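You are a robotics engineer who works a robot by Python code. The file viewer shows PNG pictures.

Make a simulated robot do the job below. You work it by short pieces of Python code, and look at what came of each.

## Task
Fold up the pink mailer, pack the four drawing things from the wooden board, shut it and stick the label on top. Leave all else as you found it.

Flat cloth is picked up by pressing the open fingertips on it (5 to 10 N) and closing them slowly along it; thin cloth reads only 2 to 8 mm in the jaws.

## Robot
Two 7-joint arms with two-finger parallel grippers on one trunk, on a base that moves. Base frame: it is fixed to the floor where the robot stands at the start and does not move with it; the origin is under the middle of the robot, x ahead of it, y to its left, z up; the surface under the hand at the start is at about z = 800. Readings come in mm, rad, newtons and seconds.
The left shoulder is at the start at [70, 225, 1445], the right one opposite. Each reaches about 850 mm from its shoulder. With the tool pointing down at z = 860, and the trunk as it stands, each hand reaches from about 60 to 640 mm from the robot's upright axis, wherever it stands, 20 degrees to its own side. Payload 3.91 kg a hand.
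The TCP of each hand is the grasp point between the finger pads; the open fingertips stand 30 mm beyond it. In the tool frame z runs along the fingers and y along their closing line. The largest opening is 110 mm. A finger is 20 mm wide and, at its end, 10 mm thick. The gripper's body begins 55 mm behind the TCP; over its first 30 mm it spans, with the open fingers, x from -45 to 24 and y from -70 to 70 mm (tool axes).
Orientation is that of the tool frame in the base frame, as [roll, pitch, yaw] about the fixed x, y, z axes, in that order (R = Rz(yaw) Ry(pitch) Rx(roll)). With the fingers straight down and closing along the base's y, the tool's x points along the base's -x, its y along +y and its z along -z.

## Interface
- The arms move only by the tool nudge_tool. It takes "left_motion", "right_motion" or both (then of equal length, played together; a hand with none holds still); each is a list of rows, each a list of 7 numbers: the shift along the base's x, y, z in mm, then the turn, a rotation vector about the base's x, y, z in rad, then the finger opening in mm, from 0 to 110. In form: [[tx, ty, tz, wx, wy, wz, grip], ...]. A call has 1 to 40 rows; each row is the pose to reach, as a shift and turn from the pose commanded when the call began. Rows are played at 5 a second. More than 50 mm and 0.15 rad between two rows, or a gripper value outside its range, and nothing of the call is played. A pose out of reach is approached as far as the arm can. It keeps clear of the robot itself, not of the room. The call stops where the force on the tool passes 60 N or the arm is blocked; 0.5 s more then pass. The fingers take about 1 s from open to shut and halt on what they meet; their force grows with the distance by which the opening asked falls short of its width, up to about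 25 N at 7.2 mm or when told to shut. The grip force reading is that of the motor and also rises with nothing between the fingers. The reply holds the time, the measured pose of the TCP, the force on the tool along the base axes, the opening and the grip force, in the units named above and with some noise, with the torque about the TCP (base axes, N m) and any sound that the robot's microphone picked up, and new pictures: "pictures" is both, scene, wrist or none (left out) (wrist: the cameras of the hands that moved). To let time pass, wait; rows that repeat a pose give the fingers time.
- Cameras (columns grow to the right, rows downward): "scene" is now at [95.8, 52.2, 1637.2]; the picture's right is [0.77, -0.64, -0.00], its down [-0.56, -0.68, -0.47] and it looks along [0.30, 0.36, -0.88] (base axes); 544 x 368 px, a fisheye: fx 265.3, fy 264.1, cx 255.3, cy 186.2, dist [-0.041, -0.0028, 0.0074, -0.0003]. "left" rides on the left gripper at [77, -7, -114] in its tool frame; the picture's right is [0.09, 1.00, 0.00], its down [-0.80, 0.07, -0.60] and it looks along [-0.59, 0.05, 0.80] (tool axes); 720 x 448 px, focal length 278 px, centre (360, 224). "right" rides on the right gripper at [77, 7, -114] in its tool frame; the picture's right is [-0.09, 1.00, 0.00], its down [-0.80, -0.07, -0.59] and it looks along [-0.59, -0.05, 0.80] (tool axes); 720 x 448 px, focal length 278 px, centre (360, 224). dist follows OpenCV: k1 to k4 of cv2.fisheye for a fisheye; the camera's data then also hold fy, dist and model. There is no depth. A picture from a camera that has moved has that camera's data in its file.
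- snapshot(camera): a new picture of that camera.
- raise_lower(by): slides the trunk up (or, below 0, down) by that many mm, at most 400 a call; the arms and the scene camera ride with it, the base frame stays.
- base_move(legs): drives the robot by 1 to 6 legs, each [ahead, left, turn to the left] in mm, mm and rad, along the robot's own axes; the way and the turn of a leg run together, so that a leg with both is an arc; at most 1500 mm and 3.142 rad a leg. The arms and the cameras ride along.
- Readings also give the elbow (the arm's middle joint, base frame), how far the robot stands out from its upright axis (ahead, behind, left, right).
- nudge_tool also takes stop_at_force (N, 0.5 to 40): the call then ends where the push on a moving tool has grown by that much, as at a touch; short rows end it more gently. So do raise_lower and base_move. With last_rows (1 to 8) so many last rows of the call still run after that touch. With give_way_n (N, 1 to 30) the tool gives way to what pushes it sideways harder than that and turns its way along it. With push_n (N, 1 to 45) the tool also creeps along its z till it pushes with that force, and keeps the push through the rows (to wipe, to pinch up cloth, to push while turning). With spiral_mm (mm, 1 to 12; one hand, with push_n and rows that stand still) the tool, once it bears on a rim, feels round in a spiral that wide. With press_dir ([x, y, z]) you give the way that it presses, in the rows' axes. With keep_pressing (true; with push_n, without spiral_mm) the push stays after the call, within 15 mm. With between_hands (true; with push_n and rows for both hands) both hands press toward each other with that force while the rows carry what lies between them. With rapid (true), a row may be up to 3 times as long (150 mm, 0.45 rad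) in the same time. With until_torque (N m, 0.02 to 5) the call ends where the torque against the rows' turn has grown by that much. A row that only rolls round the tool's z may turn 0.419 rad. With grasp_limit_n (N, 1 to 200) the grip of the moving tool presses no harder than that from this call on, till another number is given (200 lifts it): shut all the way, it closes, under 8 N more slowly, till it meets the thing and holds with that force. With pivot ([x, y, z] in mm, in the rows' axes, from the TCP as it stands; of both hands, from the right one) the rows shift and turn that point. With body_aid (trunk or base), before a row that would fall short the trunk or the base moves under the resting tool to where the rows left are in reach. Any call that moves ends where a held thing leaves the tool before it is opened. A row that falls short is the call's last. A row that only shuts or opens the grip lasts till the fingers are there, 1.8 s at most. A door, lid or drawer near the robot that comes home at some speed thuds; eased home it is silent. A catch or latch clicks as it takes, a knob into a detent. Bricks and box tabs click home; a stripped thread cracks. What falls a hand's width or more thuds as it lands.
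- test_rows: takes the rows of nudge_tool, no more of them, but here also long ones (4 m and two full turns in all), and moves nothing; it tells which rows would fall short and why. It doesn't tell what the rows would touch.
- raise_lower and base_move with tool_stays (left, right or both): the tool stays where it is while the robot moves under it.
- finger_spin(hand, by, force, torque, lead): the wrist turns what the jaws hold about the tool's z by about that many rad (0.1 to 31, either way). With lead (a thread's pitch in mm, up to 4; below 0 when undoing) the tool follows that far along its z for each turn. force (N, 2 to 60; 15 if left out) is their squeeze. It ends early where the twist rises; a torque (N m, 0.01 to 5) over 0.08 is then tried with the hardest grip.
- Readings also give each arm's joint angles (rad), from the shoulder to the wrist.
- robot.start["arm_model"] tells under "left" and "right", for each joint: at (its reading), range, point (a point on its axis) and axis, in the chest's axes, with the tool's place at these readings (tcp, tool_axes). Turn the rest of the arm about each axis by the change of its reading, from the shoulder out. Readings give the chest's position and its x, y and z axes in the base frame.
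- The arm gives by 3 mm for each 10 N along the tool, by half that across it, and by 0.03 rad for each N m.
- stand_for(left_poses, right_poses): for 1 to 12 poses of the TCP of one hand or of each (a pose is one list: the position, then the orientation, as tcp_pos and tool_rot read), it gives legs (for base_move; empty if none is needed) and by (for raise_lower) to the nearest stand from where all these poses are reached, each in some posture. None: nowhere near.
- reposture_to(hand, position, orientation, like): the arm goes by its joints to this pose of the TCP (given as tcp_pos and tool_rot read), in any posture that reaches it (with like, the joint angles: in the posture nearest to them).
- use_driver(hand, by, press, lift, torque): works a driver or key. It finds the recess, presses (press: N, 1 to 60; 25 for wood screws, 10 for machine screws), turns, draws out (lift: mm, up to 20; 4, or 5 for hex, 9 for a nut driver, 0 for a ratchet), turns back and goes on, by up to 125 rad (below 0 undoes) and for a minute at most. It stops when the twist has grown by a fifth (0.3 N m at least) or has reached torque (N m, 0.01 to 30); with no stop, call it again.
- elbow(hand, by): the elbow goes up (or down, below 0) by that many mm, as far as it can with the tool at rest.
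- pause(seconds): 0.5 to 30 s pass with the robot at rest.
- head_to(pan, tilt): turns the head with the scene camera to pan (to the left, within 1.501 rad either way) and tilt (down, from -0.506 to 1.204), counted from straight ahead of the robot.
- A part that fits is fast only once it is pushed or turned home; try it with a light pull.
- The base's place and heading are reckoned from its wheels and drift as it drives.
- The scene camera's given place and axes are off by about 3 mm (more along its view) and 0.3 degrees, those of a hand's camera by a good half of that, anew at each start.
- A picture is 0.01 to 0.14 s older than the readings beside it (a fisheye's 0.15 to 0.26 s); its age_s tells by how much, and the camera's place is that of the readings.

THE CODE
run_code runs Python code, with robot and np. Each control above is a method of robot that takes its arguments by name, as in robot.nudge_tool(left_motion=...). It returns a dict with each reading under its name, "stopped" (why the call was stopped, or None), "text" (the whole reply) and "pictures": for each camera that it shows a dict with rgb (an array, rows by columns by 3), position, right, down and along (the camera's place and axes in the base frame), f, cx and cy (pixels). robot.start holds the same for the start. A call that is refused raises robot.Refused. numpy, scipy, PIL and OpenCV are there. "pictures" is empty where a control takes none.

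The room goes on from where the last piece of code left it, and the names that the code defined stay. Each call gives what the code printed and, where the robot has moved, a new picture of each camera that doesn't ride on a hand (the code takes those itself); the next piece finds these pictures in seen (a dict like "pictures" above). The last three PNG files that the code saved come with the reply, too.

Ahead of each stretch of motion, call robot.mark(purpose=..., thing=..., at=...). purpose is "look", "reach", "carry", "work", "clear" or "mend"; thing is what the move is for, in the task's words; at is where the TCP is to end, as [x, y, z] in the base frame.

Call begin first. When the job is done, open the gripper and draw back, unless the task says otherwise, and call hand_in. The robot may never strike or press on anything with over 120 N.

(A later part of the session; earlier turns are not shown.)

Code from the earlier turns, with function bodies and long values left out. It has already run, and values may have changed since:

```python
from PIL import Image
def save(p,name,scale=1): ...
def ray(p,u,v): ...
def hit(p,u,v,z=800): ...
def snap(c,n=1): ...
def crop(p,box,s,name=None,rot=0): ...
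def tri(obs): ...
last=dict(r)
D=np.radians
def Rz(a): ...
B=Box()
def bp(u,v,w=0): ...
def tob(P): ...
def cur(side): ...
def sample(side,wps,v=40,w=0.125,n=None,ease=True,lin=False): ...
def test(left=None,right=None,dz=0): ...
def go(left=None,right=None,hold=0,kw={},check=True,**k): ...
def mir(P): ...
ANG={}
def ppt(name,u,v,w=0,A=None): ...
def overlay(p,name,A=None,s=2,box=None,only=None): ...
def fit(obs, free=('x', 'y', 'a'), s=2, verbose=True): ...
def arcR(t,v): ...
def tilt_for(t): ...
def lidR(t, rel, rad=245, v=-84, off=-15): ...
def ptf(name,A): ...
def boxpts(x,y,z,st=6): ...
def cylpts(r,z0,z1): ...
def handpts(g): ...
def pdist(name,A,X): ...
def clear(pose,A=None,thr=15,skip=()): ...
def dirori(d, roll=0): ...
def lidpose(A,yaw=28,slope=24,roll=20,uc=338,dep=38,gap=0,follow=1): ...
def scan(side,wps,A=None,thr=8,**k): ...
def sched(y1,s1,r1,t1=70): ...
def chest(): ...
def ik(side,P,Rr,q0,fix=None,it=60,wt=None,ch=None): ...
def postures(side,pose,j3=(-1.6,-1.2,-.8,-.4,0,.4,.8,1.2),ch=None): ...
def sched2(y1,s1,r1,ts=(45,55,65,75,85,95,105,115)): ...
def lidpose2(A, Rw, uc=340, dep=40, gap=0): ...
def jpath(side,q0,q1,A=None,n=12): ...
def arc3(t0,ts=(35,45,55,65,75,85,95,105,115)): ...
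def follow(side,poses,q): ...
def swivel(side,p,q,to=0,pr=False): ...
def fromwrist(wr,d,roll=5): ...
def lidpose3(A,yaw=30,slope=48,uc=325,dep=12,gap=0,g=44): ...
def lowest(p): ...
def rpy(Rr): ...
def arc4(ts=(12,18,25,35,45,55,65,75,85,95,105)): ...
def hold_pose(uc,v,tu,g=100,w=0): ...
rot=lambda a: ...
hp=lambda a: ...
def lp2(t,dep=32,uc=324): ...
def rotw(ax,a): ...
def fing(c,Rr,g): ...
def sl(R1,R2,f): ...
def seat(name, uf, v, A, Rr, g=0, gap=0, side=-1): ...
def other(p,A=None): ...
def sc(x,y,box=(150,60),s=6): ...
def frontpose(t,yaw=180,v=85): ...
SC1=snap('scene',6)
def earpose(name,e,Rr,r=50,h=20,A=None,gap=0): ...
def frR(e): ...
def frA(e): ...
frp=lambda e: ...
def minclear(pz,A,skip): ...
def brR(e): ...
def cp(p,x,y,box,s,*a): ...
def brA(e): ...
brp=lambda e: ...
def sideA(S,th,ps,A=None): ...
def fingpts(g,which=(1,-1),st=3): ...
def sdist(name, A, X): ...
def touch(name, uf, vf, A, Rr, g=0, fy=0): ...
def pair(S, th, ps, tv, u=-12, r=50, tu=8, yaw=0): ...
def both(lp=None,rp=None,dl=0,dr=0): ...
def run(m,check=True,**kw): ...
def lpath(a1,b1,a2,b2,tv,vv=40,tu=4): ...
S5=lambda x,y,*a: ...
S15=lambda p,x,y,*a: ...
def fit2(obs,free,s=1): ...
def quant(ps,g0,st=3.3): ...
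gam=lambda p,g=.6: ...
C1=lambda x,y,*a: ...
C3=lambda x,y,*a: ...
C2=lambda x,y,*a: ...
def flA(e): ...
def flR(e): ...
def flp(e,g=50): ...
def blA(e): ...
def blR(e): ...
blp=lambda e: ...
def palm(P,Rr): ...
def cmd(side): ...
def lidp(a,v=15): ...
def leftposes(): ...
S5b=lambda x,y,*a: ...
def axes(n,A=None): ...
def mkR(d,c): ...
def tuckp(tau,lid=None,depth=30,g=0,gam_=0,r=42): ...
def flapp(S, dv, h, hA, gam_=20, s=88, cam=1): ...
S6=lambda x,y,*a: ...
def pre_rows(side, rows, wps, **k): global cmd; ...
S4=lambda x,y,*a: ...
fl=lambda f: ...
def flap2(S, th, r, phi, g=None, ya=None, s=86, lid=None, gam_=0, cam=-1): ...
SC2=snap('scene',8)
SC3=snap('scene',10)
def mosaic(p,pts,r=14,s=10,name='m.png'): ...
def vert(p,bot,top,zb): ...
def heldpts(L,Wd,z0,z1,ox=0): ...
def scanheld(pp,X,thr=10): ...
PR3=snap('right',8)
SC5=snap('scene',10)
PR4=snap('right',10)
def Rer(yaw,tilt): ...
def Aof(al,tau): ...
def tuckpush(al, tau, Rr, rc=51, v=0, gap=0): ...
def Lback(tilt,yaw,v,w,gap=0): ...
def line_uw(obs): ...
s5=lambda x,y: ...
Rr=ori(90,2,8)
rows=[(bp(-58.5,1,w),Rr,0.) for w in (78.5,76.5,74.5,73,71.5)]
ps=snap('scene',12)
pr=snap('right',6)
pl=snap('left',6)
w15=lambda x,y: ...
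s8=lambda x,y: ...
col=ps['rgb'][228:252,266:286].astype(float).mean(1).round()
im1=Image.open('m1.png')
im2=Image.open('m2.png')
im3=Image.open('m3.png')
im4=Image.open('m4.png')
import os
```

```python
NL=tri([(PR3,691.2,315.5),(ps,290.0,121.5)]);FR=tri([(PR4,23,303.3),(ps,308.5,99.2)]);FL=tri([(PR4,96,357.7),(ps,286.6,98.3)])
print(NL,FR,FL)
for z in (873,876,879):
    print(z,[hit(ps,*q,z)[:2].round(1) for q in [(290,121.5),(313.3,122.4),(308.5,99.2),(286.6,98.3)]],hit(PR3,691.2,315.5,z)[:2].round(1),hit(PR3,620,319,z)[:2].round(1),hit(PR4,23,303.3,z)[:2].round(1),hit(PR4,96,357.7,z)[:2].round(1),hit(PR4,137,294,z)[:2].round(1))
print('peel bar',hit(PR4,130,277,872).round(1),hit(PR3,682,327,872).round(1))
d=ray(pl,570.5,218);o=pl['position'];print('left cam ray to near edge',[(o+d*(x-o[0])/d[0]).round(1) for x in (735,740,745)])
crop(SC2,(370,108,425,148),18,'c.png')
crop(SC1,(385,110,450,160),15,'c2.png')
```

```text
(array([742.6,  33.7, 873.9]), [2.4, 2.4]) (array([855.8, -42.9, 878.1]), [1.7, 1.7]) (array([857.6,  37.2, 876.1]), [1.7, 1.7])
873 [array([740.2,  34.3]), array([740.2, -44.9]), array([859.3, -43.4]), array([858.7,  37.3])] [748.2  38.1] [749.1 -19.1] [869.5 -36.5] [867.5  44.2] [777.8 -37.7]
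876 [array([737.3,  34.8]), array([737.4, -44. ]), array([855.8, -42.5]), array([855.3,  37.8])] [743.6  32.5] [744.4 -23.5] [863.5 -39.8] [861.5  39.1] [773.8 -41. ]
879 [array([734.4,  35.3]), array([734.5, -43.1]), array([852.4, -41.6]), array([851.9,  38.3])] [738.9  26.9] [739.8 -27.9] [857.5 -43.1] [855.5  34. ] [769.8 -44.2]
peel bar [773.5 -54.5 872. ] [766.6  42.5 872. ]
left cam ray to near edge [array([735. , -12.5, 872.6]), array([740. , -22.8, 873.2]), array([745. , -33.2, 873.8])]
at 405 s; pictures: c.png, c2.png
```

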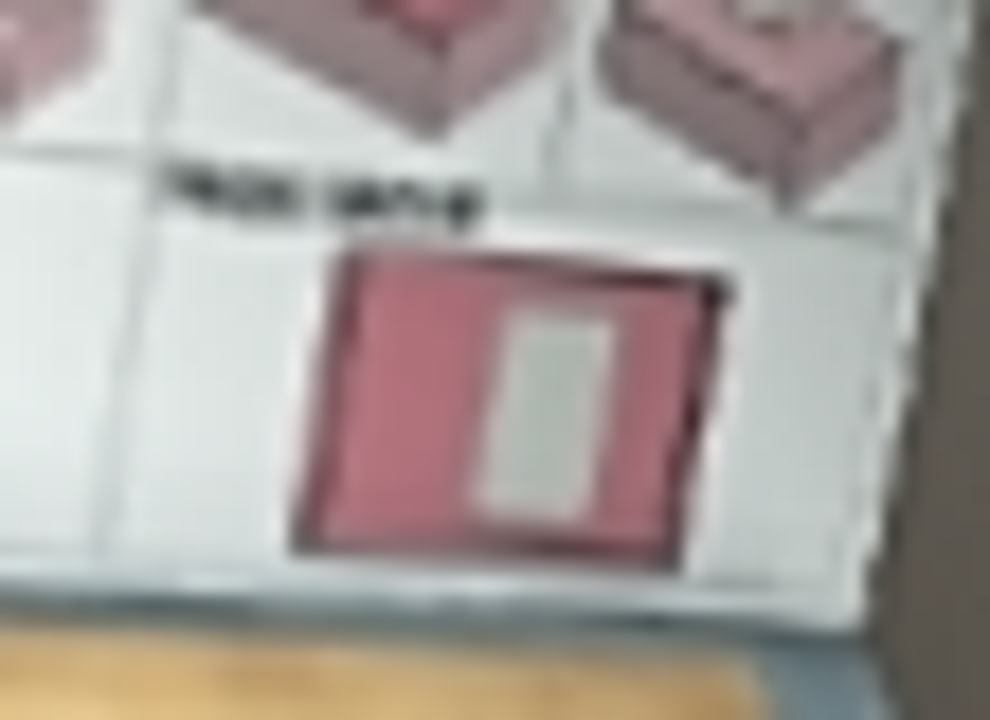

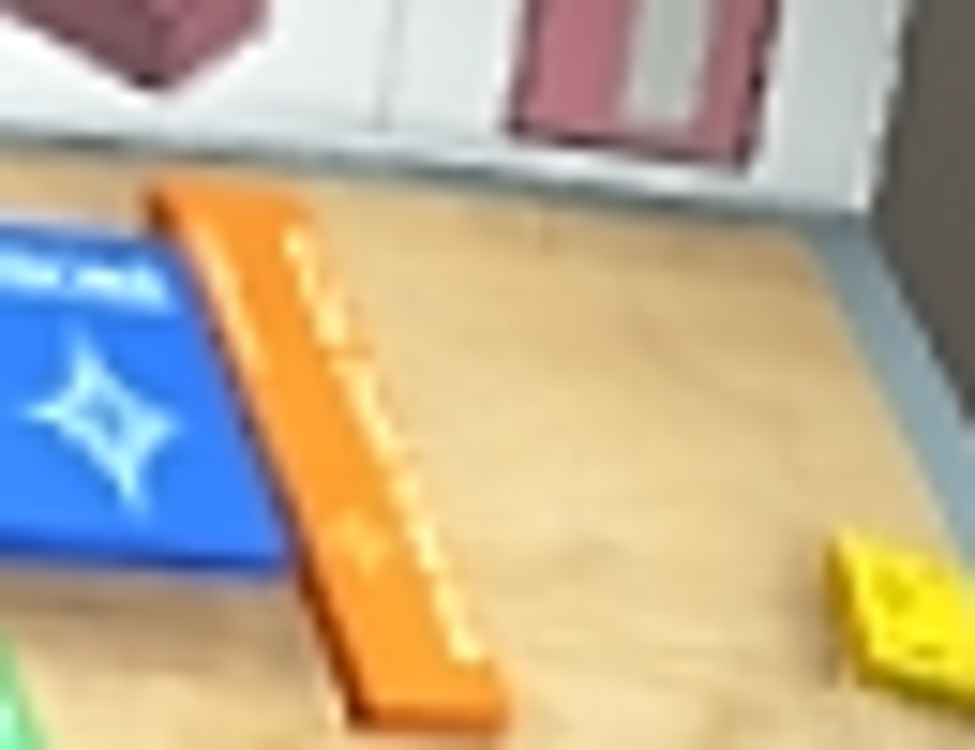

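```python
def Rlab(pitch,hd=1.,cam=-1):
    d=np.array([np.cos(D(pitch))*np.cos(D(hd)),np.cos(D(pitch))*np.sin(D(hd)),-np.sin(D(pitch))]);return mkR(d,cam*np.array([-np.sin(D(hd)),np.cos(D(hd)),0]))
def Rpress(tilt,yaw=0):
    d=Rz(B.a)@np.array([-np.sin(D(yaw))*np.cos(D(tilt)),-np.cos(D(yaw))*np.cos(D(tilt)),-np.sin(D(tilt))]);return mkR(d,[0,0,-1])
Rl=Rlab(12);GL=np.array([758,-4.5,875.])
P0,R0_=cur('right')
WR=[(P0+[0,0,28],R0_,0,16),(np.array([470,110,945.]),Rlab(70),15),(np.array([630,10,925.]),Rlab(35),30),(GL-42*Rl[:,2],Rl,34),(GL,Rl,34)]
print(test(right=WR));scan('right',WR,thr=14)
print([follow('right',WR[:i+1],last['right_joint angles'])[0].round(2).tolist() for i in range(1,5)])
for db in ([-110,40],[-130,60],[-150,80],[-130,110]):
    s=-np.array([*db,0.])
    WB=WR+[(GL+[-30,0,40],Rl,0),(bp(-20,-50,175)+s,Rlab(20),0),(bp(-38,-25,120)+s,Rlab(14),0),(bp(-38,-25,88)+s,Rlab(10),0),(bp(-85,-25,95)+s,Rlab(10),30)]
    WLp=[(bp(125,130,80),cur('left')[1],0),(bp(55,30,130)+s,Rpress(55),0),(bp(50,-25,76)+s,Rpress(55),0),(bp(-50,-25,72)+s,Rpress(55),0)]
    print(db,'R',test(right=WB)[:150],follow('right',WB[:-1],last['right_joint angles'])[0].round(2))
    print('    L',test(left=WLp)[:150],follow('left',WLp[:-1],last['left_joint angles'])[0].round(2))
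```

```text
every row is in reach
  row 1 [-58.   1.  79.] {'fing-F': 11.0, 'fing-lid': 0.0, 'fing-tuck': 2.9}
  row 2 [-58.   1.  94.] {'fing-lid': 13.5}
[[1.69, 0.3, -2.0, 1.88, -1.15, -0.36, 1.54], [1.69, 0.45, -2.45, 1.73, -0.26, -0.89, 0.98], [1.3, 0.28, -2.57, 1.13, 0.5, -0.96, 0.56], [1.21, 0.22, -2.5, 0.88, 0.4, -0.82, 0.63]]
[-110, 40] R every row is in reach [ 1.33  0.01 -2.57  1.7  -0.29 -1.76  1.28]
    L every row is in reach [ 1.14  0.3  -1.45  1.03 -0.97  0.15  0.63]
[-130, 60] R every row is in reach [ 1.35  0.04 -2.57  1.69 -0.46 -1.71  1.45]
    L every row is in reach [ 1.18  0.18 -1.49  0.85 -0.97  0.21  0.61]
[-150, 80] R every row is in reach [ 1.37  0.05 -2.57  1.65 -0.69 -1.67  1.68]
    L every row is in reach [ 1.22  0.02 -1.55  0.6  -0.96  0.32  0.57]
[-130, 110] R every row is in reach [ 0.56  0.54 -1.9   1.58  1.47 -0.61 -0.91]
    L every row is in reach [ 1.19  0.02 -1.51  0.71 -0.95  0.21  0.63]
at 405 s; pictures: scene
```

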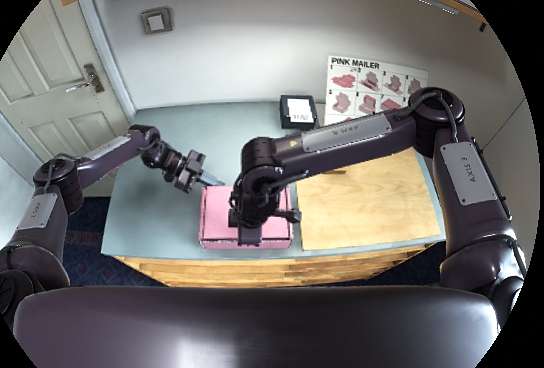

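```python
PL,RL=cur('left')
WLw=[(PL-45*RL[:,2]+[8,0,0],RL,0,14),(np.array([540,300,925.]),Rpress(42,6),0),(np.array([560,270,950.]),Rpress(52),0)]
scan('left',WLw,thr=10)
lp=sample('left',WLw,v=22);rp=sample('right',WR[:4],v=40)
print(len(lp),len(rp))
robot.mark(purpose='reach',thing='label',at=list(map(float,GL-30*Rl[:,2])))
r=run(both(lp=lp,rp=rp))
ps=snap('scene',8); pr=snap('right',6);pl=snap('left',4)
crop(ps,(150,80,370,270),5,'o.png');save(pr,'r.png',1.5);overlay(pl,'l.png',s=1.5,only=['lid','OL','F'])
```

```text
row 1 [94. 69. 46.] {'fing-Bk': 1.3, 'fing-lid': 7.2}
  row 2 [99. 80. 50.] {'fing-Bk': 5.5, 'fing-lid': 9.6}
10 15
rows 15
t 409.4 stopped: None
left [560.0, 288.6, 977.1] [-3.138, 0.665, 1.592] F [1.1, -0.1, 0.1] T [0.01, 0.0, 0.04] open 0.0 19.6 q [1.25, 0.782, -1.466, 1.365, -1.04, 0.367, 0.597] elb [292.0, 570.2, 1245.2]
right [688.2, -7.3, 891.3] [-1.778, -0.001, -1.556] F [-0.1, -0.4, -0.2] T [0.01, 0.01, -0.03] open 33.7 0.1 q [1.215, 0.353, -2.424, 1.119, 0.62, -0.901, 0.347] elb [342.2, -170.4, 1200.7]
  > left joints allow a turn about the tool's z of: [4.189, -2.618]
  > right joints allow a turn about the tool's z of: [4.712, -3.491]
  tip left [149.5  95.4 150.2]
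  tip right [ 301.9 -184.3   81.8]
at 409 s; pictures: scene, o.png, r.png, l.png
```

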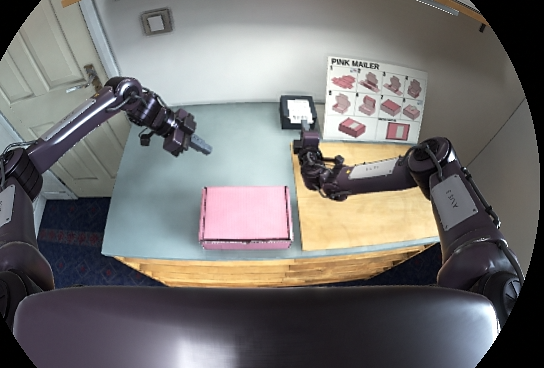

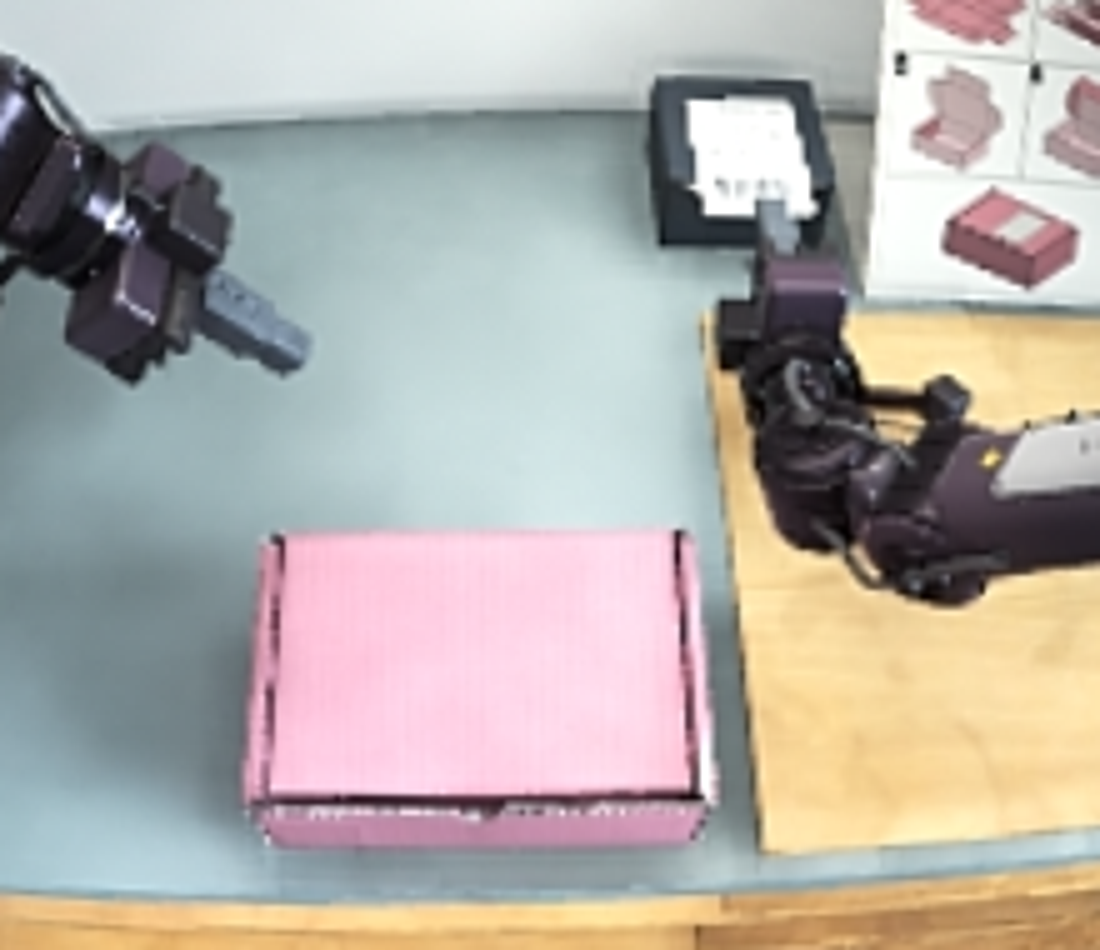

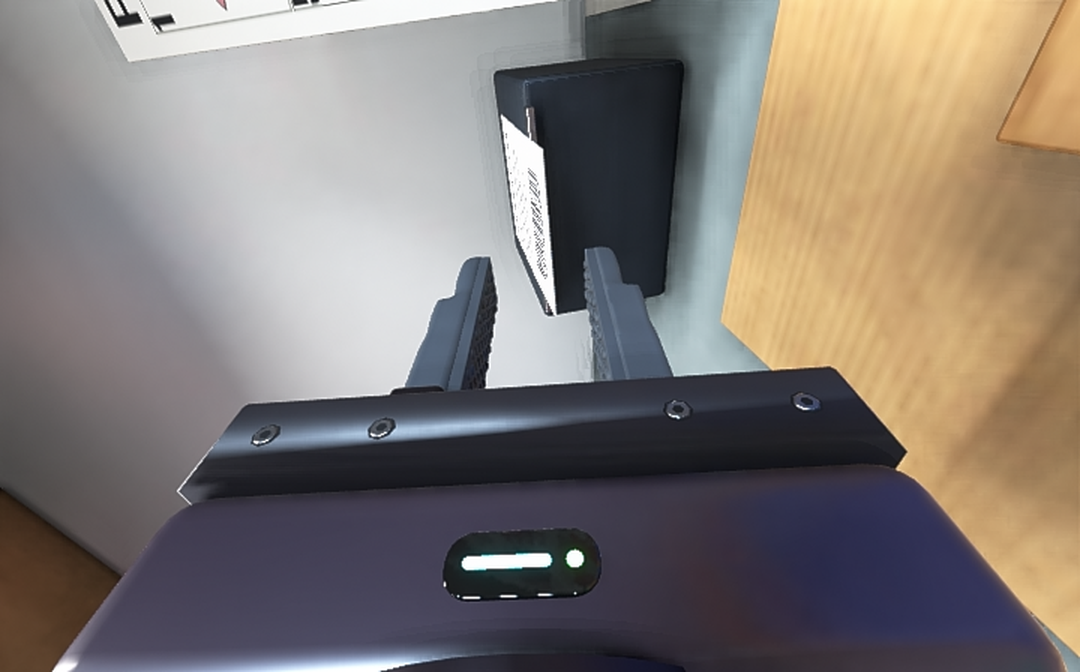

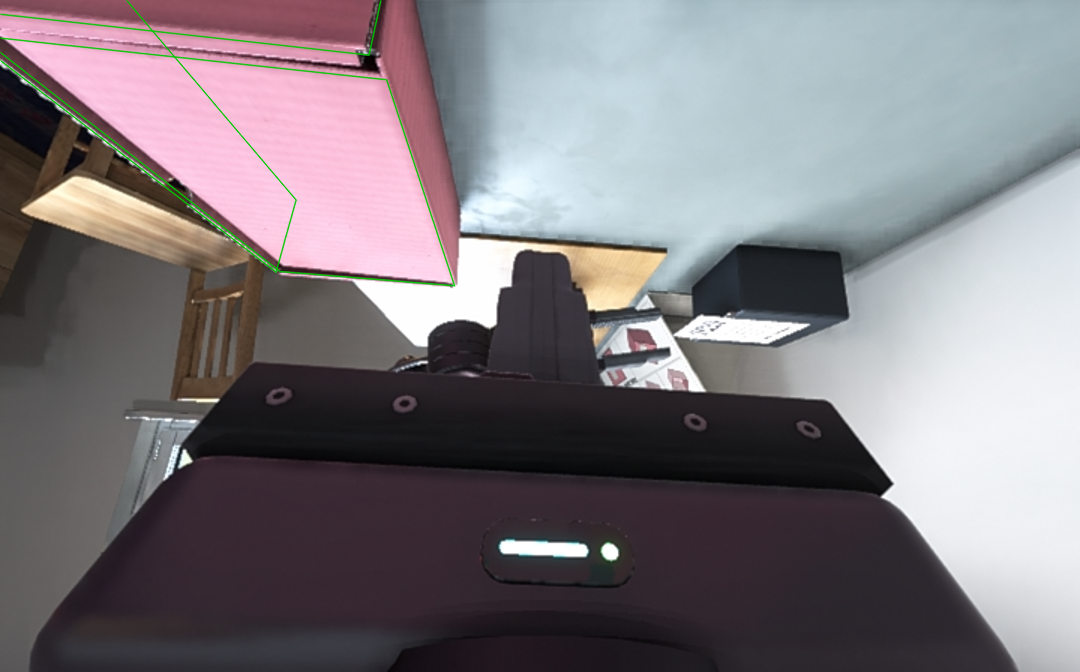

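```python
PR5=snap('right',8);PL5=snap('left',8);SC6=ps
mosaic(PR5,[(362,99),(333,76),(369,208),(354,75)],r=14,s=10,name='m1.png');im1=Image.open('m1.png')
mosaic(PL5,[(449,222),(465,210),(539,216),(510,229)],r=14,s=10,name='m2.png');im2=Image.open('m2.png')
Image.fromarray(np.vstack([np.array(i) for i in (im1,im2)])).save('m.png')
for f in ('m1.png','m2.png'): os.remove(f)
for q in [(38,190),(60,120),(100,145),(180,395)]: print(q,ray(PL5,q[0]/1.5,q[1]/1.5).round(2),hit(PL5,q[0]/1.5,q[1]/1.5,0).round(),hit(PL5,q[0]/1.5,q[1]/1.5,450).round())
print(last['stands out'] if 'stands out' in last else [k for k in last])
```

```text
(38, 190) [-0.72 -0.61 -0.33] [-1649. -1447.     0.] [-677. -622.  450.]
(60, 120) [-0.69 -0.58 -0.43] [-1075.  -937.    -0.] [-357. -337.  450.]
(100, 145) [-0.66 -0.61 -0.42] [-1048. -1057.     0.] [-342. -404.  450.]
(180, 395) [-0.58 -0.81 -0.06] [ -9149. -13058.      0.] [-4863. -7101.   450.]
[713.0, 265.0, 493.0, 395.0]
at 409 s; pictures: m.png
```

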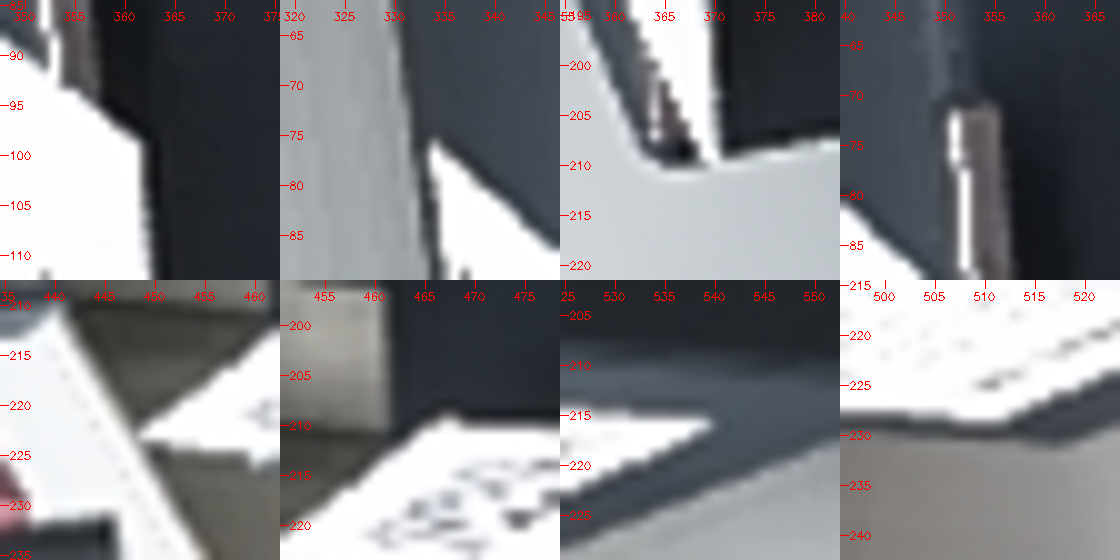

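```python
print('NR',tri([(PR5,361.6,98.6),(PL5,448,222.7)]),tri([(PR5,361.6,98.6),(PL5,448,222.7),(SC3,313.3,122.0)]))
print('NL',tri([(PR5,370.5,209),(PL5,466,209.5),(PR3,691.2,315.5)]),tri([(PR5,370.5,209),(PR3,691.2,315.5)]))
print('FR',tri([(PR5,333.4,75.4),(PL5,511,229.5),(PR4,23,303.3)]))
print('FL',tri([(PL5,540.5,216),(PR4,96,357.7)]))
print('bar',tri([(PR5,355.3,71.8),(PR4,130,277)]))
for z in (874,876,878): print(z,hit(PR5,361.6,98.6,z).round(1),hit(PR5,370.5,209,z).round(1),hit(PR5,333.4,75.4,z).round(1))
print(cur('right')[0])
```

```text
NR (array([741.7, -46.4, 874.2]), [1.3, 1.3]) (array([741.2, -45.9, 874. ]), [1.8, 0.9, 1.0])
NL (array([740.3,  29.6, 875.3]), [0.5, 2.6, 2.4]) (array([744.1,  32.3, 875.3]), [0.8, 0.8])
FR (array([857.7, -42.6, 877.5]), [0.5, 0.8, 1.2])
FL (array([856. ,  35.1, 876.7]), [1.8, 1.8])
bar (array([772.4, -55.6, 872.5]), [0.5, 0.5])
874 [749.2 -44.9 874. ] [748.   34.3 874. ] [885.  -38.2 874. ]
876 [739.1 -47.3 876. ] [737.9  27.3 876. ] [866.9 -41.  876. ]
878 [728.9 -49.7 878. ] [727.8  20.3 878. ] [848.9 -43.8 878. ]
[717.55517801  -6.87179189 885.12827726]
at 409 s; pictures: none, as the robot has not moved
```

```python
Rl=Rlab(9,1.3);GL=np.array([761,-6.5,874.])
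r=go(right=[(GL-np.array([18,0.4,-2.8]),Rl,28,14),(GL,Rl,24,8)])
P0,R0g=cur('right');print(P0)
if np.linalg.norm(last['right_contact_force'])<3:
    r=run(both(rp=[(GL,Rl,0.)]*3),grasp_limit_n=200)
    print(cur('right')[0])
pr=snap('right',4);pl=snap('left',4);save(pr,'r.png',1.5);crop(pl,(380,150,600,270),5,'l.png')
```

```text
rows 6
t 411.8 stopped: None
left [559.9, 288.7, 977.1] [-3.138, 0.665, 1.592] F [-0.7, 0.9, -0.7] T [-0.02, -0.01, 0.04] open 0.0 19.7 q [1.253, 0.784, -1.464, 1.367, -1.044, 0.367, 0.599] elb [291.4, 564.0, 1247.4]
right [731.8, -6.3, 876.6] [-1.729, 0.003, -1.542] F [0.0, -0.4, -0.7] T [0.01, -0.03, 0.01] open 23.6 0.0 q [1.037, 0.264, -2.229, 0.766, 0.623, -0.684, 0.288] elb [331.7, -143.9, 1154.6]
  > right joints allow a turn about the tool's z of: [4.712, -3.665]
  tip right [ 345.8 -183.6   68.6]
[761.41266585  -5.43284334 871.87368424]
rows 3
t 412.6 stopped: None
left [559.5, 288.9, 977.1] [-3.138, 0.665, 1.592] F [-0.5, 0.5, -0.3] T [-0.02, 0.0, 0.02] open 0.0 19.6 q [1.253, 0.78, -1.466, 1.361, -1.044, 0.368, 0.597] elb [291.4, 564.0, 1247.4]
right [730.8, -5.4, 882.3] [-1.717, 0.004, -1.553] F [-1.7, 1.2, 7.2] T [-0.12, -0.39, 0.0] open 0.2 25.4 q [1.026, 0.271, -2.194, 0.77, 0.644, -0.681, 0.243] elb [330.3, -146.0, 1153.3]
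  > right joints allow a turn about the tool's z of: [4.712, -3.665]
  tip right [ 344.8 -183.    74.6]
[760.47492709  -4.85435481 877.92953397]
at 413 s; pictures: scene, r.png, l.png
```

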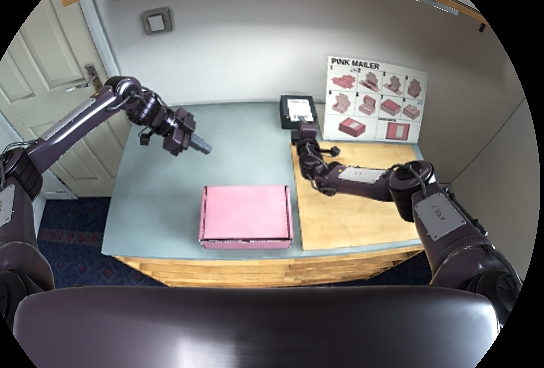

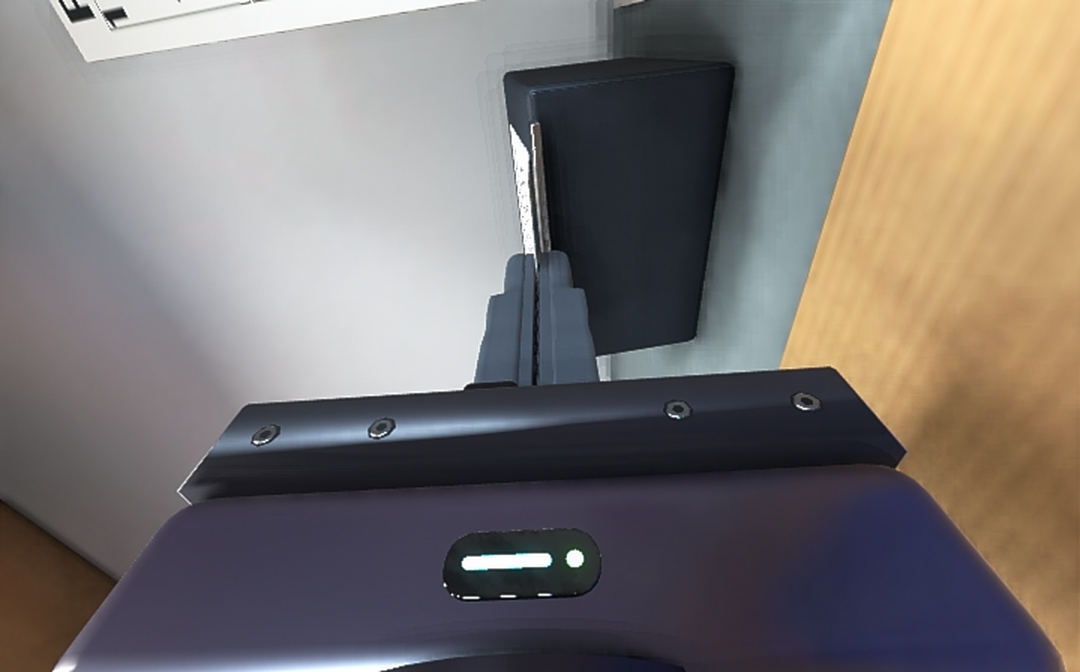

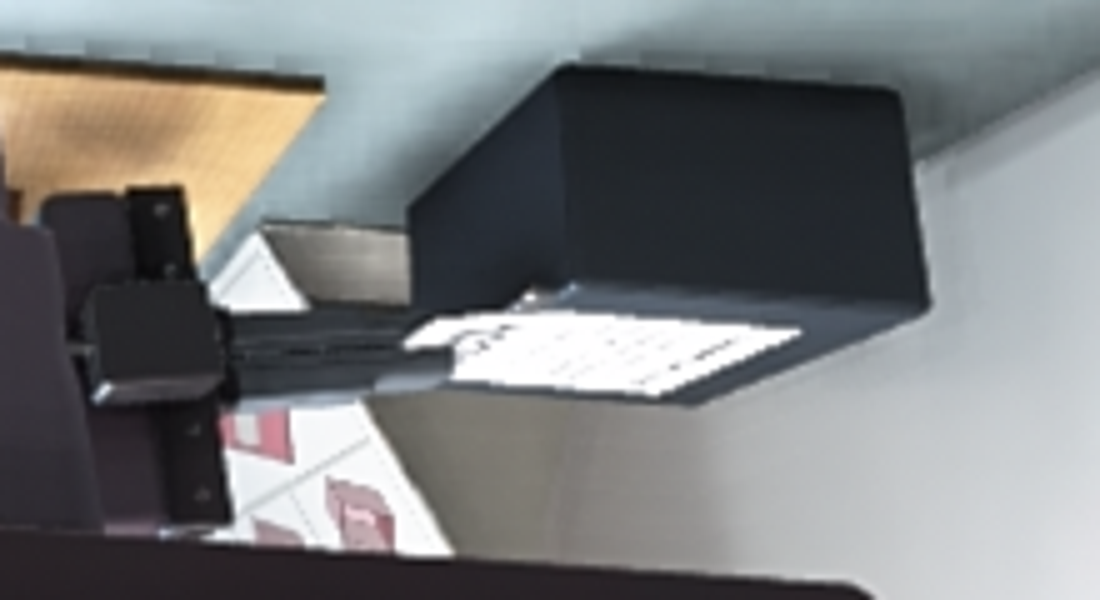

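```python
P0,R0g=cur('right')
W=[(P0+[-1,0,6],Rlab(8,1.3),0,5),(P0+[-6,0,18],Rlab(7,1.3),0,7),(P0+[-22,0,38],Rlab(7,1.3),0,12)]
c0=cmd;cmd=lambda s:cur(s) if s=='left' else (P0-np.array([0,0,3.]),R0g)
try:
    robot.mark(purpose='carry',thing='label',at=list(map(float,bp(-68,-25,92))))
    r=go(right=W,kw=dict(stop_at_force=16))
finally: cmd=c0
pr=snap('right',4);pl=snap('left',4);save(pr,'r.png',1.5);crop(pl,(380,150,600,270),5,'l.png')
```

```text
rows 7
t 415.6 stopped: None
left [559.9, 288.4, 977.2] [-3.138, 0.665, 1.592] F [-0.3, 0.2, 0.7] T [0.03, 0.0, -0.01] open 0.0 19.6 q [1.251, 0.784, -1.464, 1.367, -1.042, 0.367, 0.599] elb [291.5, 568.2, 1248.3]
right [707.5, -6.2, 919.6] [-1.711, -0.009, -1.547] F [-1.0, -0.7, 0.2] T [-0.05, -0.03, -0.02] open 0.2 24.7 q [1.11, 0.41, -2.178, 1.072, 0.738, -0.764, 0.061] elb [327.9, -185.7, 1178.6]
  > right joints allow a turn about the tool's z of: [4.712, -3.491]
  tip right [ 321.6 -183.3  112.1]
at 416 s; pictures: scene, r.png, l.png
```

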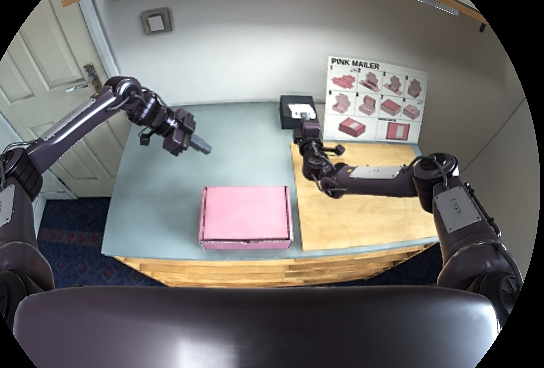

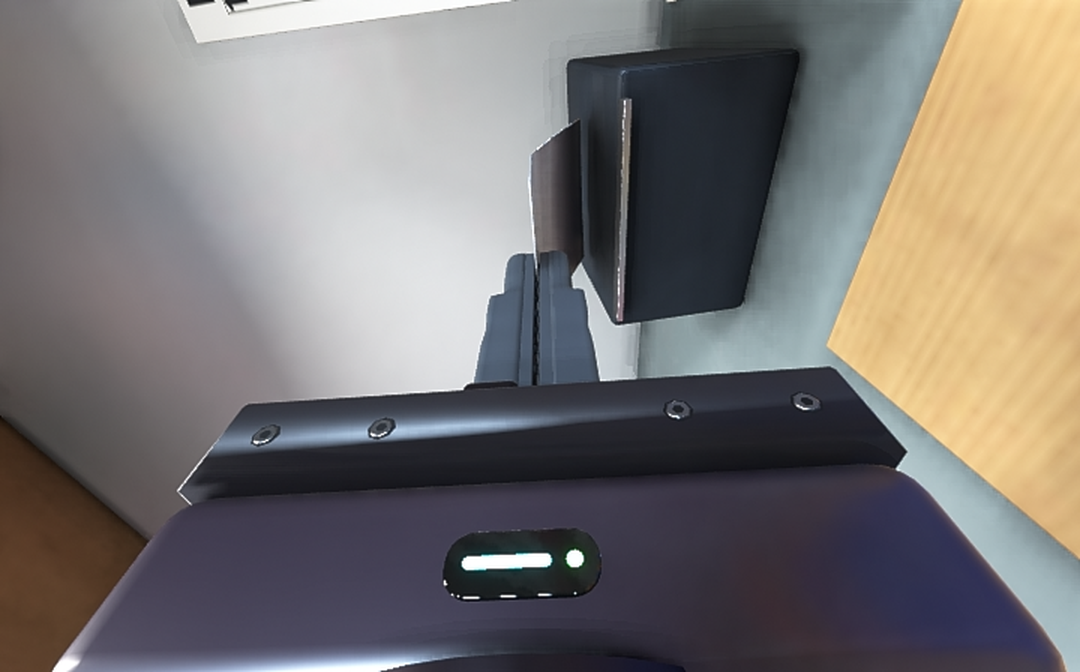

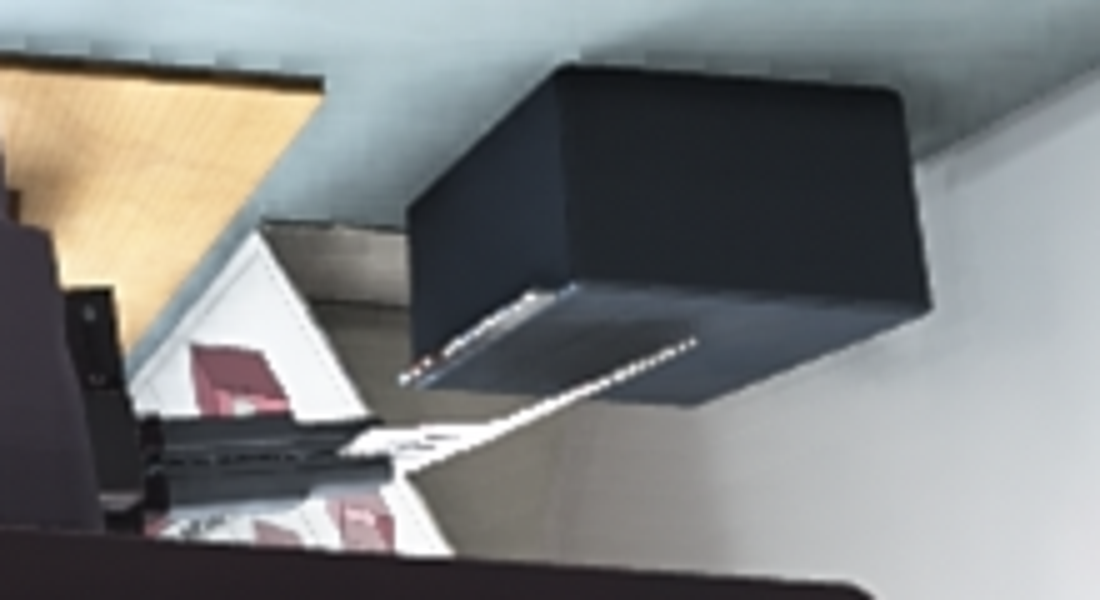

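```python
PR6=snap('right',8);PL6=snap('left',8);SC7=snap('scene',8)
mosaic(PR6,[(386,80),(355,102),(388,175),(353,122)],r=14,s=10,name='m1.png');im1=Image.open('m1.png')
mosaic(PL6,[(519,218),(478,234),(452,237),(462,244)],r=14,s=10,name='m2.png');im2=Image.open('m2.png')
Image.fromarray(np.vstack([np.array(i) for i in (im1,im2)])).save('m.png')
for f in ('m1.png','m2.png'): os.remove(f)
crop(SC7,(270,85,335,140),14,'c.png')
P,Rr=cur('right');tl=lambda X:(Rr.T@(X-P)).round(1)
X=tri([(PR6,388.5,174.5),(PL6,519,218.2)]);print('FL',X,tl(X[0]))
```

```text
FL (array([819. ,  35.7, 882.1]), [0.0, 0.0]) [-39.6  21.1  86.6]
at 416 s; pictures: m.png, c.png
```

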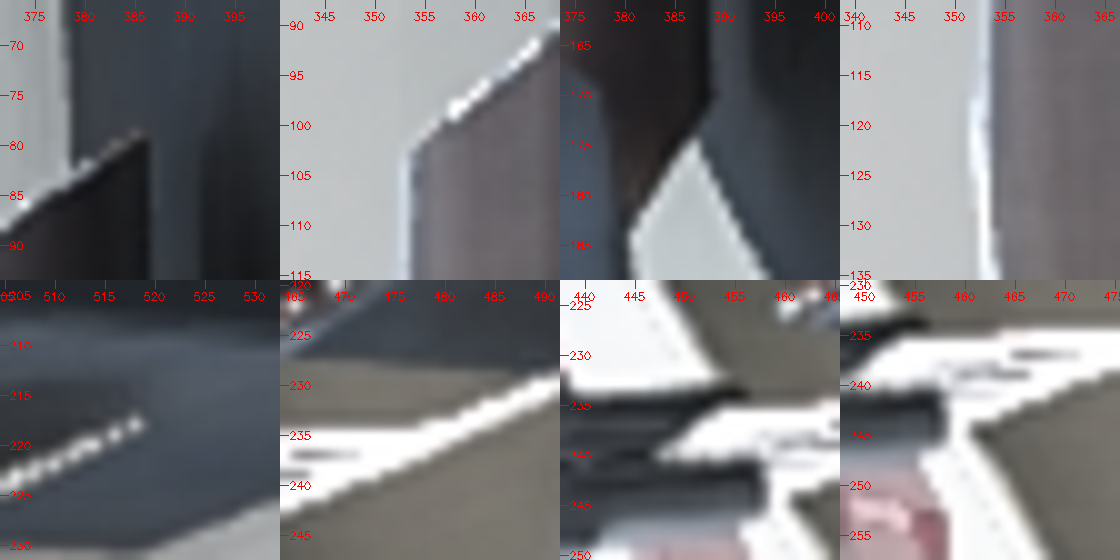

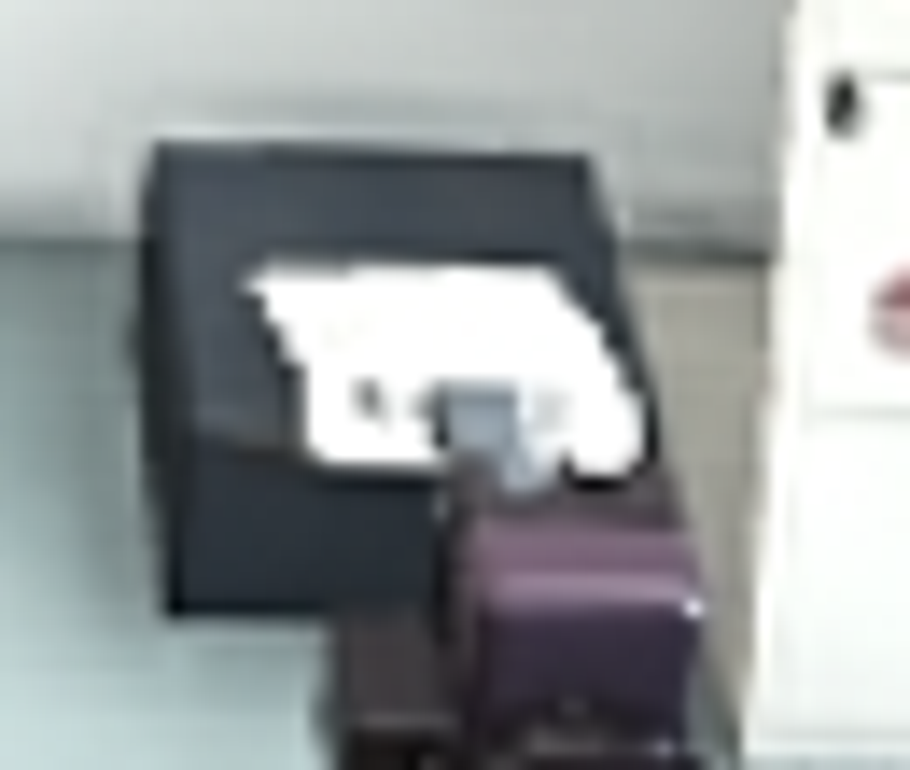

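```python
def onx(p,x,y,xt):
    o=Rr.T@(p['position']-P);d=Rr.T@ray(p,x,y);return (o+d*(xt-o[0])/d[0]).round(1)
for xt in (39,40,41): print(xt,'near',onx(PR6,351.7,121,xt),'fold',onx(PR6,353.5,102,xt),'far',onx(PR6,386,78.7,xt))
print('left cam: near',onx(PL6,452.5,235.3,-40),'fold',onx(PL6,478,234.3,-40),'far',onx(PL6,519,218.2,-40))
print('scene',[onx(SC7,270+x/14-.5,85+y/14-.5,xt) for x,y,xt in ((310,465,-40),(635,472,40),(245,280,-40),(555,268,40))])
for pit in (38,45,52):
    R_=Rlab(pit,1)
    W=[(np.array([620,30,965.]),Rlab(20),0),(bp(0,-35,165),R_,0),(bp(-5,-25,150),R_,0),(bp(-34,-25,86),R_,0),(bp(-34,-25,86)-45*R_[:,2],R_,20)]
    print(pit,test(right=W)[:200],follow('right',W,last['right_joint angles'])[0].round(2))
```

```text
39 near [ 39.   -1.5 -11.7] fold [39.  -1.4 23.7] far [39.  21.2 84.3]
40 near [ 40.   -1.3 -15.2] fold [40.  -1.2 19.3] far [40.  20.8 78.3]
41 near [ 41.   -1.1 -18.6] fold [41.  -1.  14.9] far [41.  20.4 72.4]
left cam: near [-40.    1.3 -22. ] fold [-40.    0.3  16.9] far [-40.   21.   86.2]
scene [array([-40. ,   2.9, -16.2]), array([40. , 15.5, -0.3]), array([-40. ,  34.6, 104.2]), array([ 40. ,  28.2, 103.4])]
38 every row is in reach [ 1.31  0.01 -2.54  2.09  0.87 -1.84  0.14]
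45 every row is in reach [ 1.12  0.32 -2.23  2.16  0.53 -1.72  0.09]
52 every row is in reach [ 0.79  0.51 -1.79  2.19  0.15 -1.67  0.03]
at 416 s; pictures: scene
```

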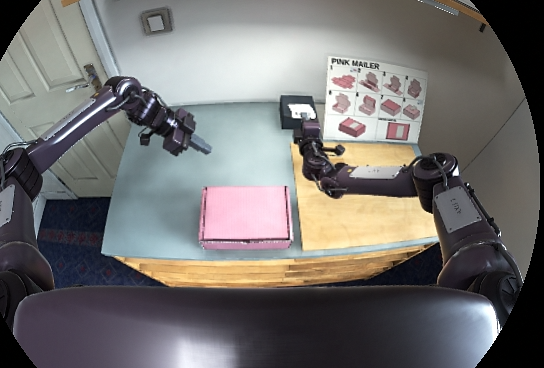

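```python
ANG.update(Aof(-2.5,88))
def lab(phi,pit,up=0,far=(62.,77.3),v=-25):
    R_=Rlab(pit,np.degrees(B.a));H=bp(far[0]-75*np.cos(D(phi)),v,far[1]+75*np.sin(D(phi))+up)
    return H-17*R_[:,2],R_,0.
WLab=[lab(40,28,10),lab(30,32),lab(15,37),lab(-1.5,40)]
WR=[(np.array([655,8,945.]),Rlab(12),0),(np.array([520,85,968.]),Rlab(22),0),(bp(5,-32,160),Rlab(27),0),WLab[0]]
RP=Rpress(55,18);WLh=[(bp(44,52,128),RP,0)]
print(test(right=WR+WLab[1:]+[(WLab[-1][0]-40*WLab[-1][1][:,2],WLab[-1][1],14)],left=WLh+[(bp(44,52,128),RP,0)]*5+[(bp(40,-25,80),RP,0)]*2))
scan('right',WR,thr=15);print([tob(w[0]).round(1) for w in WLab],clear(WLab[-1],ANG,20))
def hand(p):
    return np.concatenate(list(handpts(p[2]).values()))@p[1].T+p[0]-30*p[1][:,2]
from scipy.spatial import cKDTree
print('hands apart',cKDTree(hand(WLab[-1])).query(hand((bp(36,-25,80),RP,0)))[0].min(),cKDTree(hand(WLab[0])).query(hand(WLh[0]))[0].min())
robot.mark(purpose='carry',thing='label',at=list(map(float,WLab[-1][0]-30*WLab[-1][1][:,2])))
r=go(left=WLh,right=WR,v=30)
ps=snap('scene',6);pr=snap('right',4);pl=snap('left',4)
overlay(ps,'o.png',s=5,box=(160,110,340,270),only=['lid']);overlay(pr,'r.png',s=1.5,only=['lid']);overlay(pl,'l.png',s=1.5,only=['lid'])
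```

```text
every row is in reach
[array([-10.5, -25. , 143.5]), array([-17.4, -25. , 123.8]), array([-24. , -25. , 106.9]), array([-26. , -25. ,  86.3])] {'fing-lid': 5.2}
hands apart 22.933196989579717 75.16587508613931
rows 14
t 419.6 stopped: None
left [461.9, 242.3, 952.6] [-3.138, 0.613, 1.272] F [0.1, 0.6, 0.7] T [-0.04, 0.0, 0.01] open 0.0 20.0 q [1.222, 0.785, -1.529, 1.614, -1.086, 0.288, 0.494] elb [287.9, 568.8, 1237.7]
right [377.6, 147.1, 960.6] [-2.051, 0.0, -1.558] F [0.3, -0.6, 0.0] T [0.01, 0.01, -0.02] open 0.2 24.8 q [-0.099, 0.204, -1.297, 1.972, 1.388, -0.478, -1.773] elb [55.2, -123.1, 1017.3]
  > left joints allow a turn about the tool's z of: [3.84, -2.618]
  > right joints allow a turn about the tool's z of: [4.014, -1.222]
  tip left [ 45.2  52.9 124.8]
  tip right [ -8.7 -24.5 143.4]
at 420 s; pictures: scene, o.png, r.png, l.png
```

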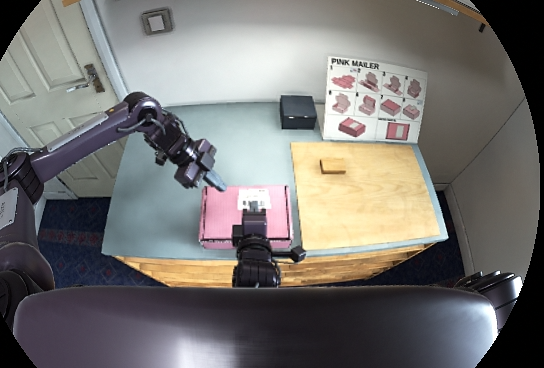

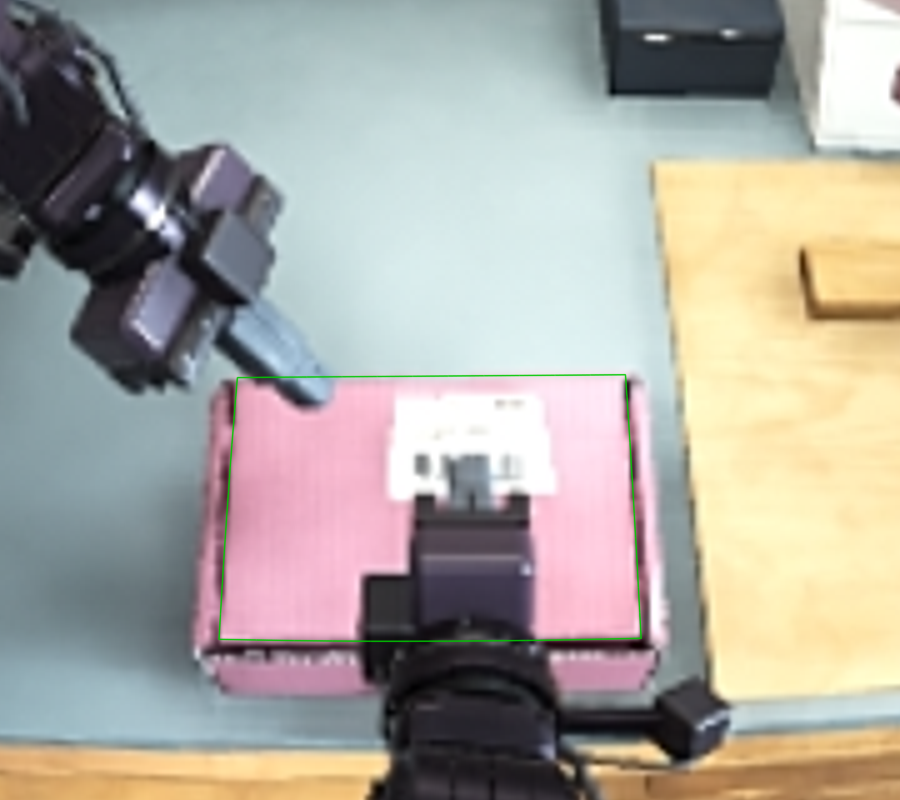

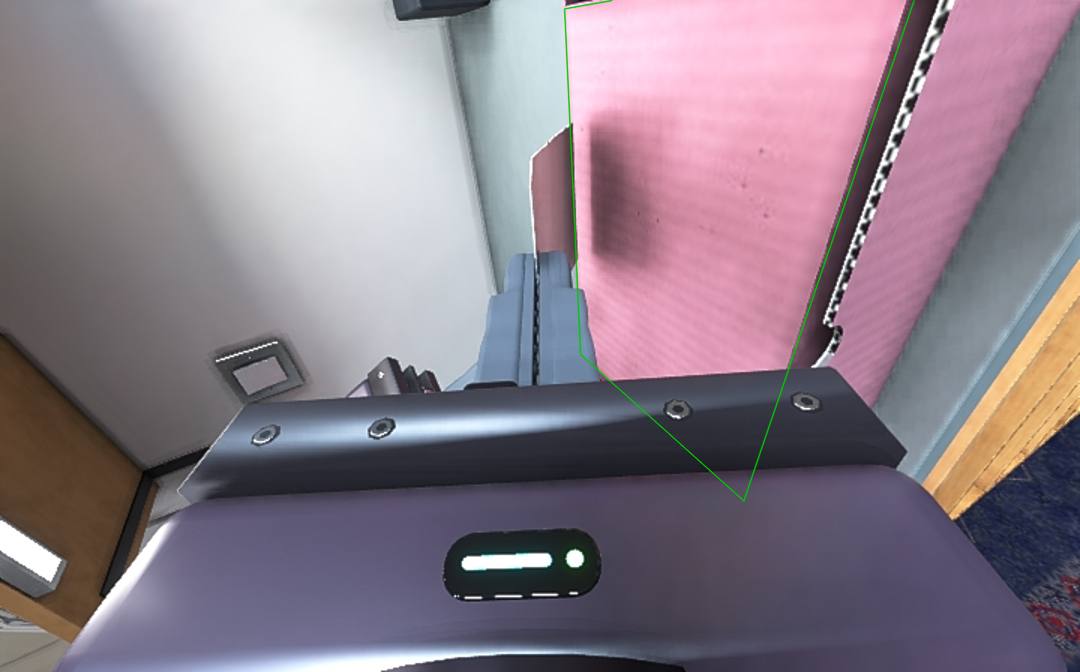

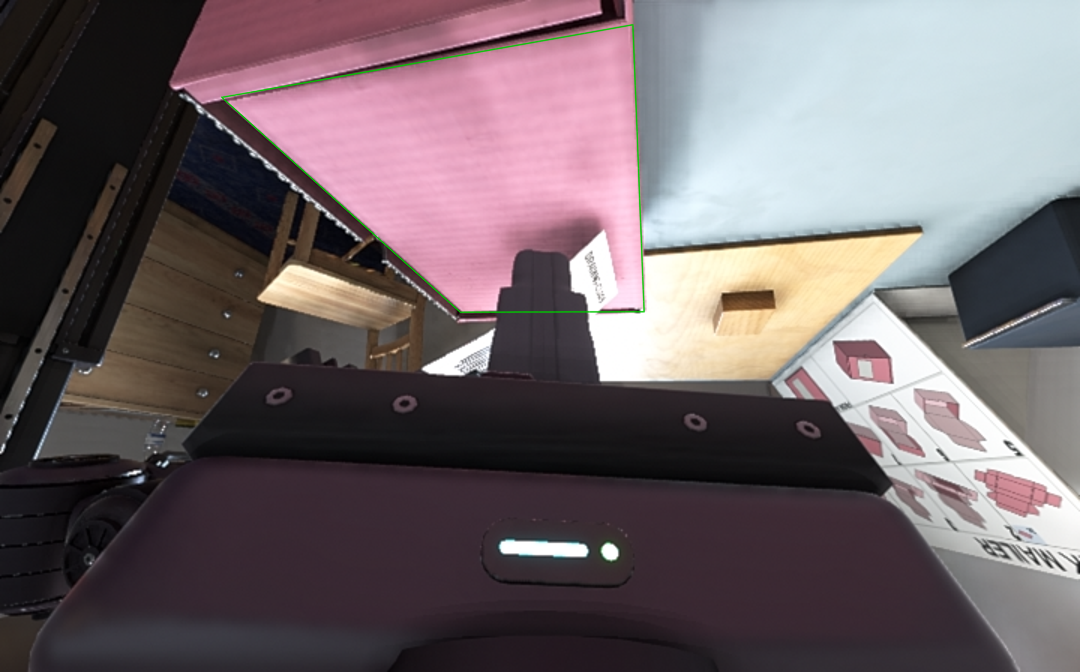

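```python
X=tri([(pl,618/1.5-.3,285/1.5-.3),(pr,572/1.5-.3,124/1.5-.3)]);print('FR',tob(X[0]).round(1),X[1])
X2=tri([(pl,604/1.5-.3,229/1.5-.3),(ps,160+394/5-.5,110+396/5-.5)]);print('FL',tob(X2[0]).round(1),X2[1])
t=test(right=WLab[1:]+[(WLab[-1][0]-40*WLab[-1][1][:,2],WLab[-1][1],14)]);print(t)
if 'every' in t and abs(tob(X[0])[0]-63)<9:
    r=go(right=WLab[1:],v=9,w=.05)
ps=snap('scene',6);pr=snap('right',4);pl=snap('left',4)
overlay(ps,'o.png',s=5,box=(160,110,340,270),only=['lid']);save(pr,'r.png',1.5);save(pl,'l.png',1.5)
```

```text
FR [ 66.9 -57.9  79.5] [3.0, 3.0]
FL [64.  19.2 83.9] [0.0, 0.0]
every row is in reach
rows 8
t 421.6 stopped: None
left [461.9, 242.2, 952.6] [-3.138, 0.613, 1.272] F [-0.3, 0.3, 0.2] T [0.01, -0.01, -0.03] open 0.0 19.5 q [1.222, 0.785, -1.529, 1.614, -1.086, 0.29, 0.496] elb [287.9, 568.8, 1237.7]
right [364.4, 144.8, 910.3] [-2.276, 0.002, -1.549] F [0.7, 0.7, -0.1] T [-0.02, -0.02, -0.01] open 0.2 25.3 q [-0.291, 0.115, -1.073, 1.95, 1.196, -0.579, -1.827] elb [1.3, -100.3, 1022.9]
  > right joints allow a turn about the tool's z of: [1.745, -1.222]
  tip right [-25.7 -26.3  87.6]
at 422 s; pictures: scene, o.png, r.png, l.png
```

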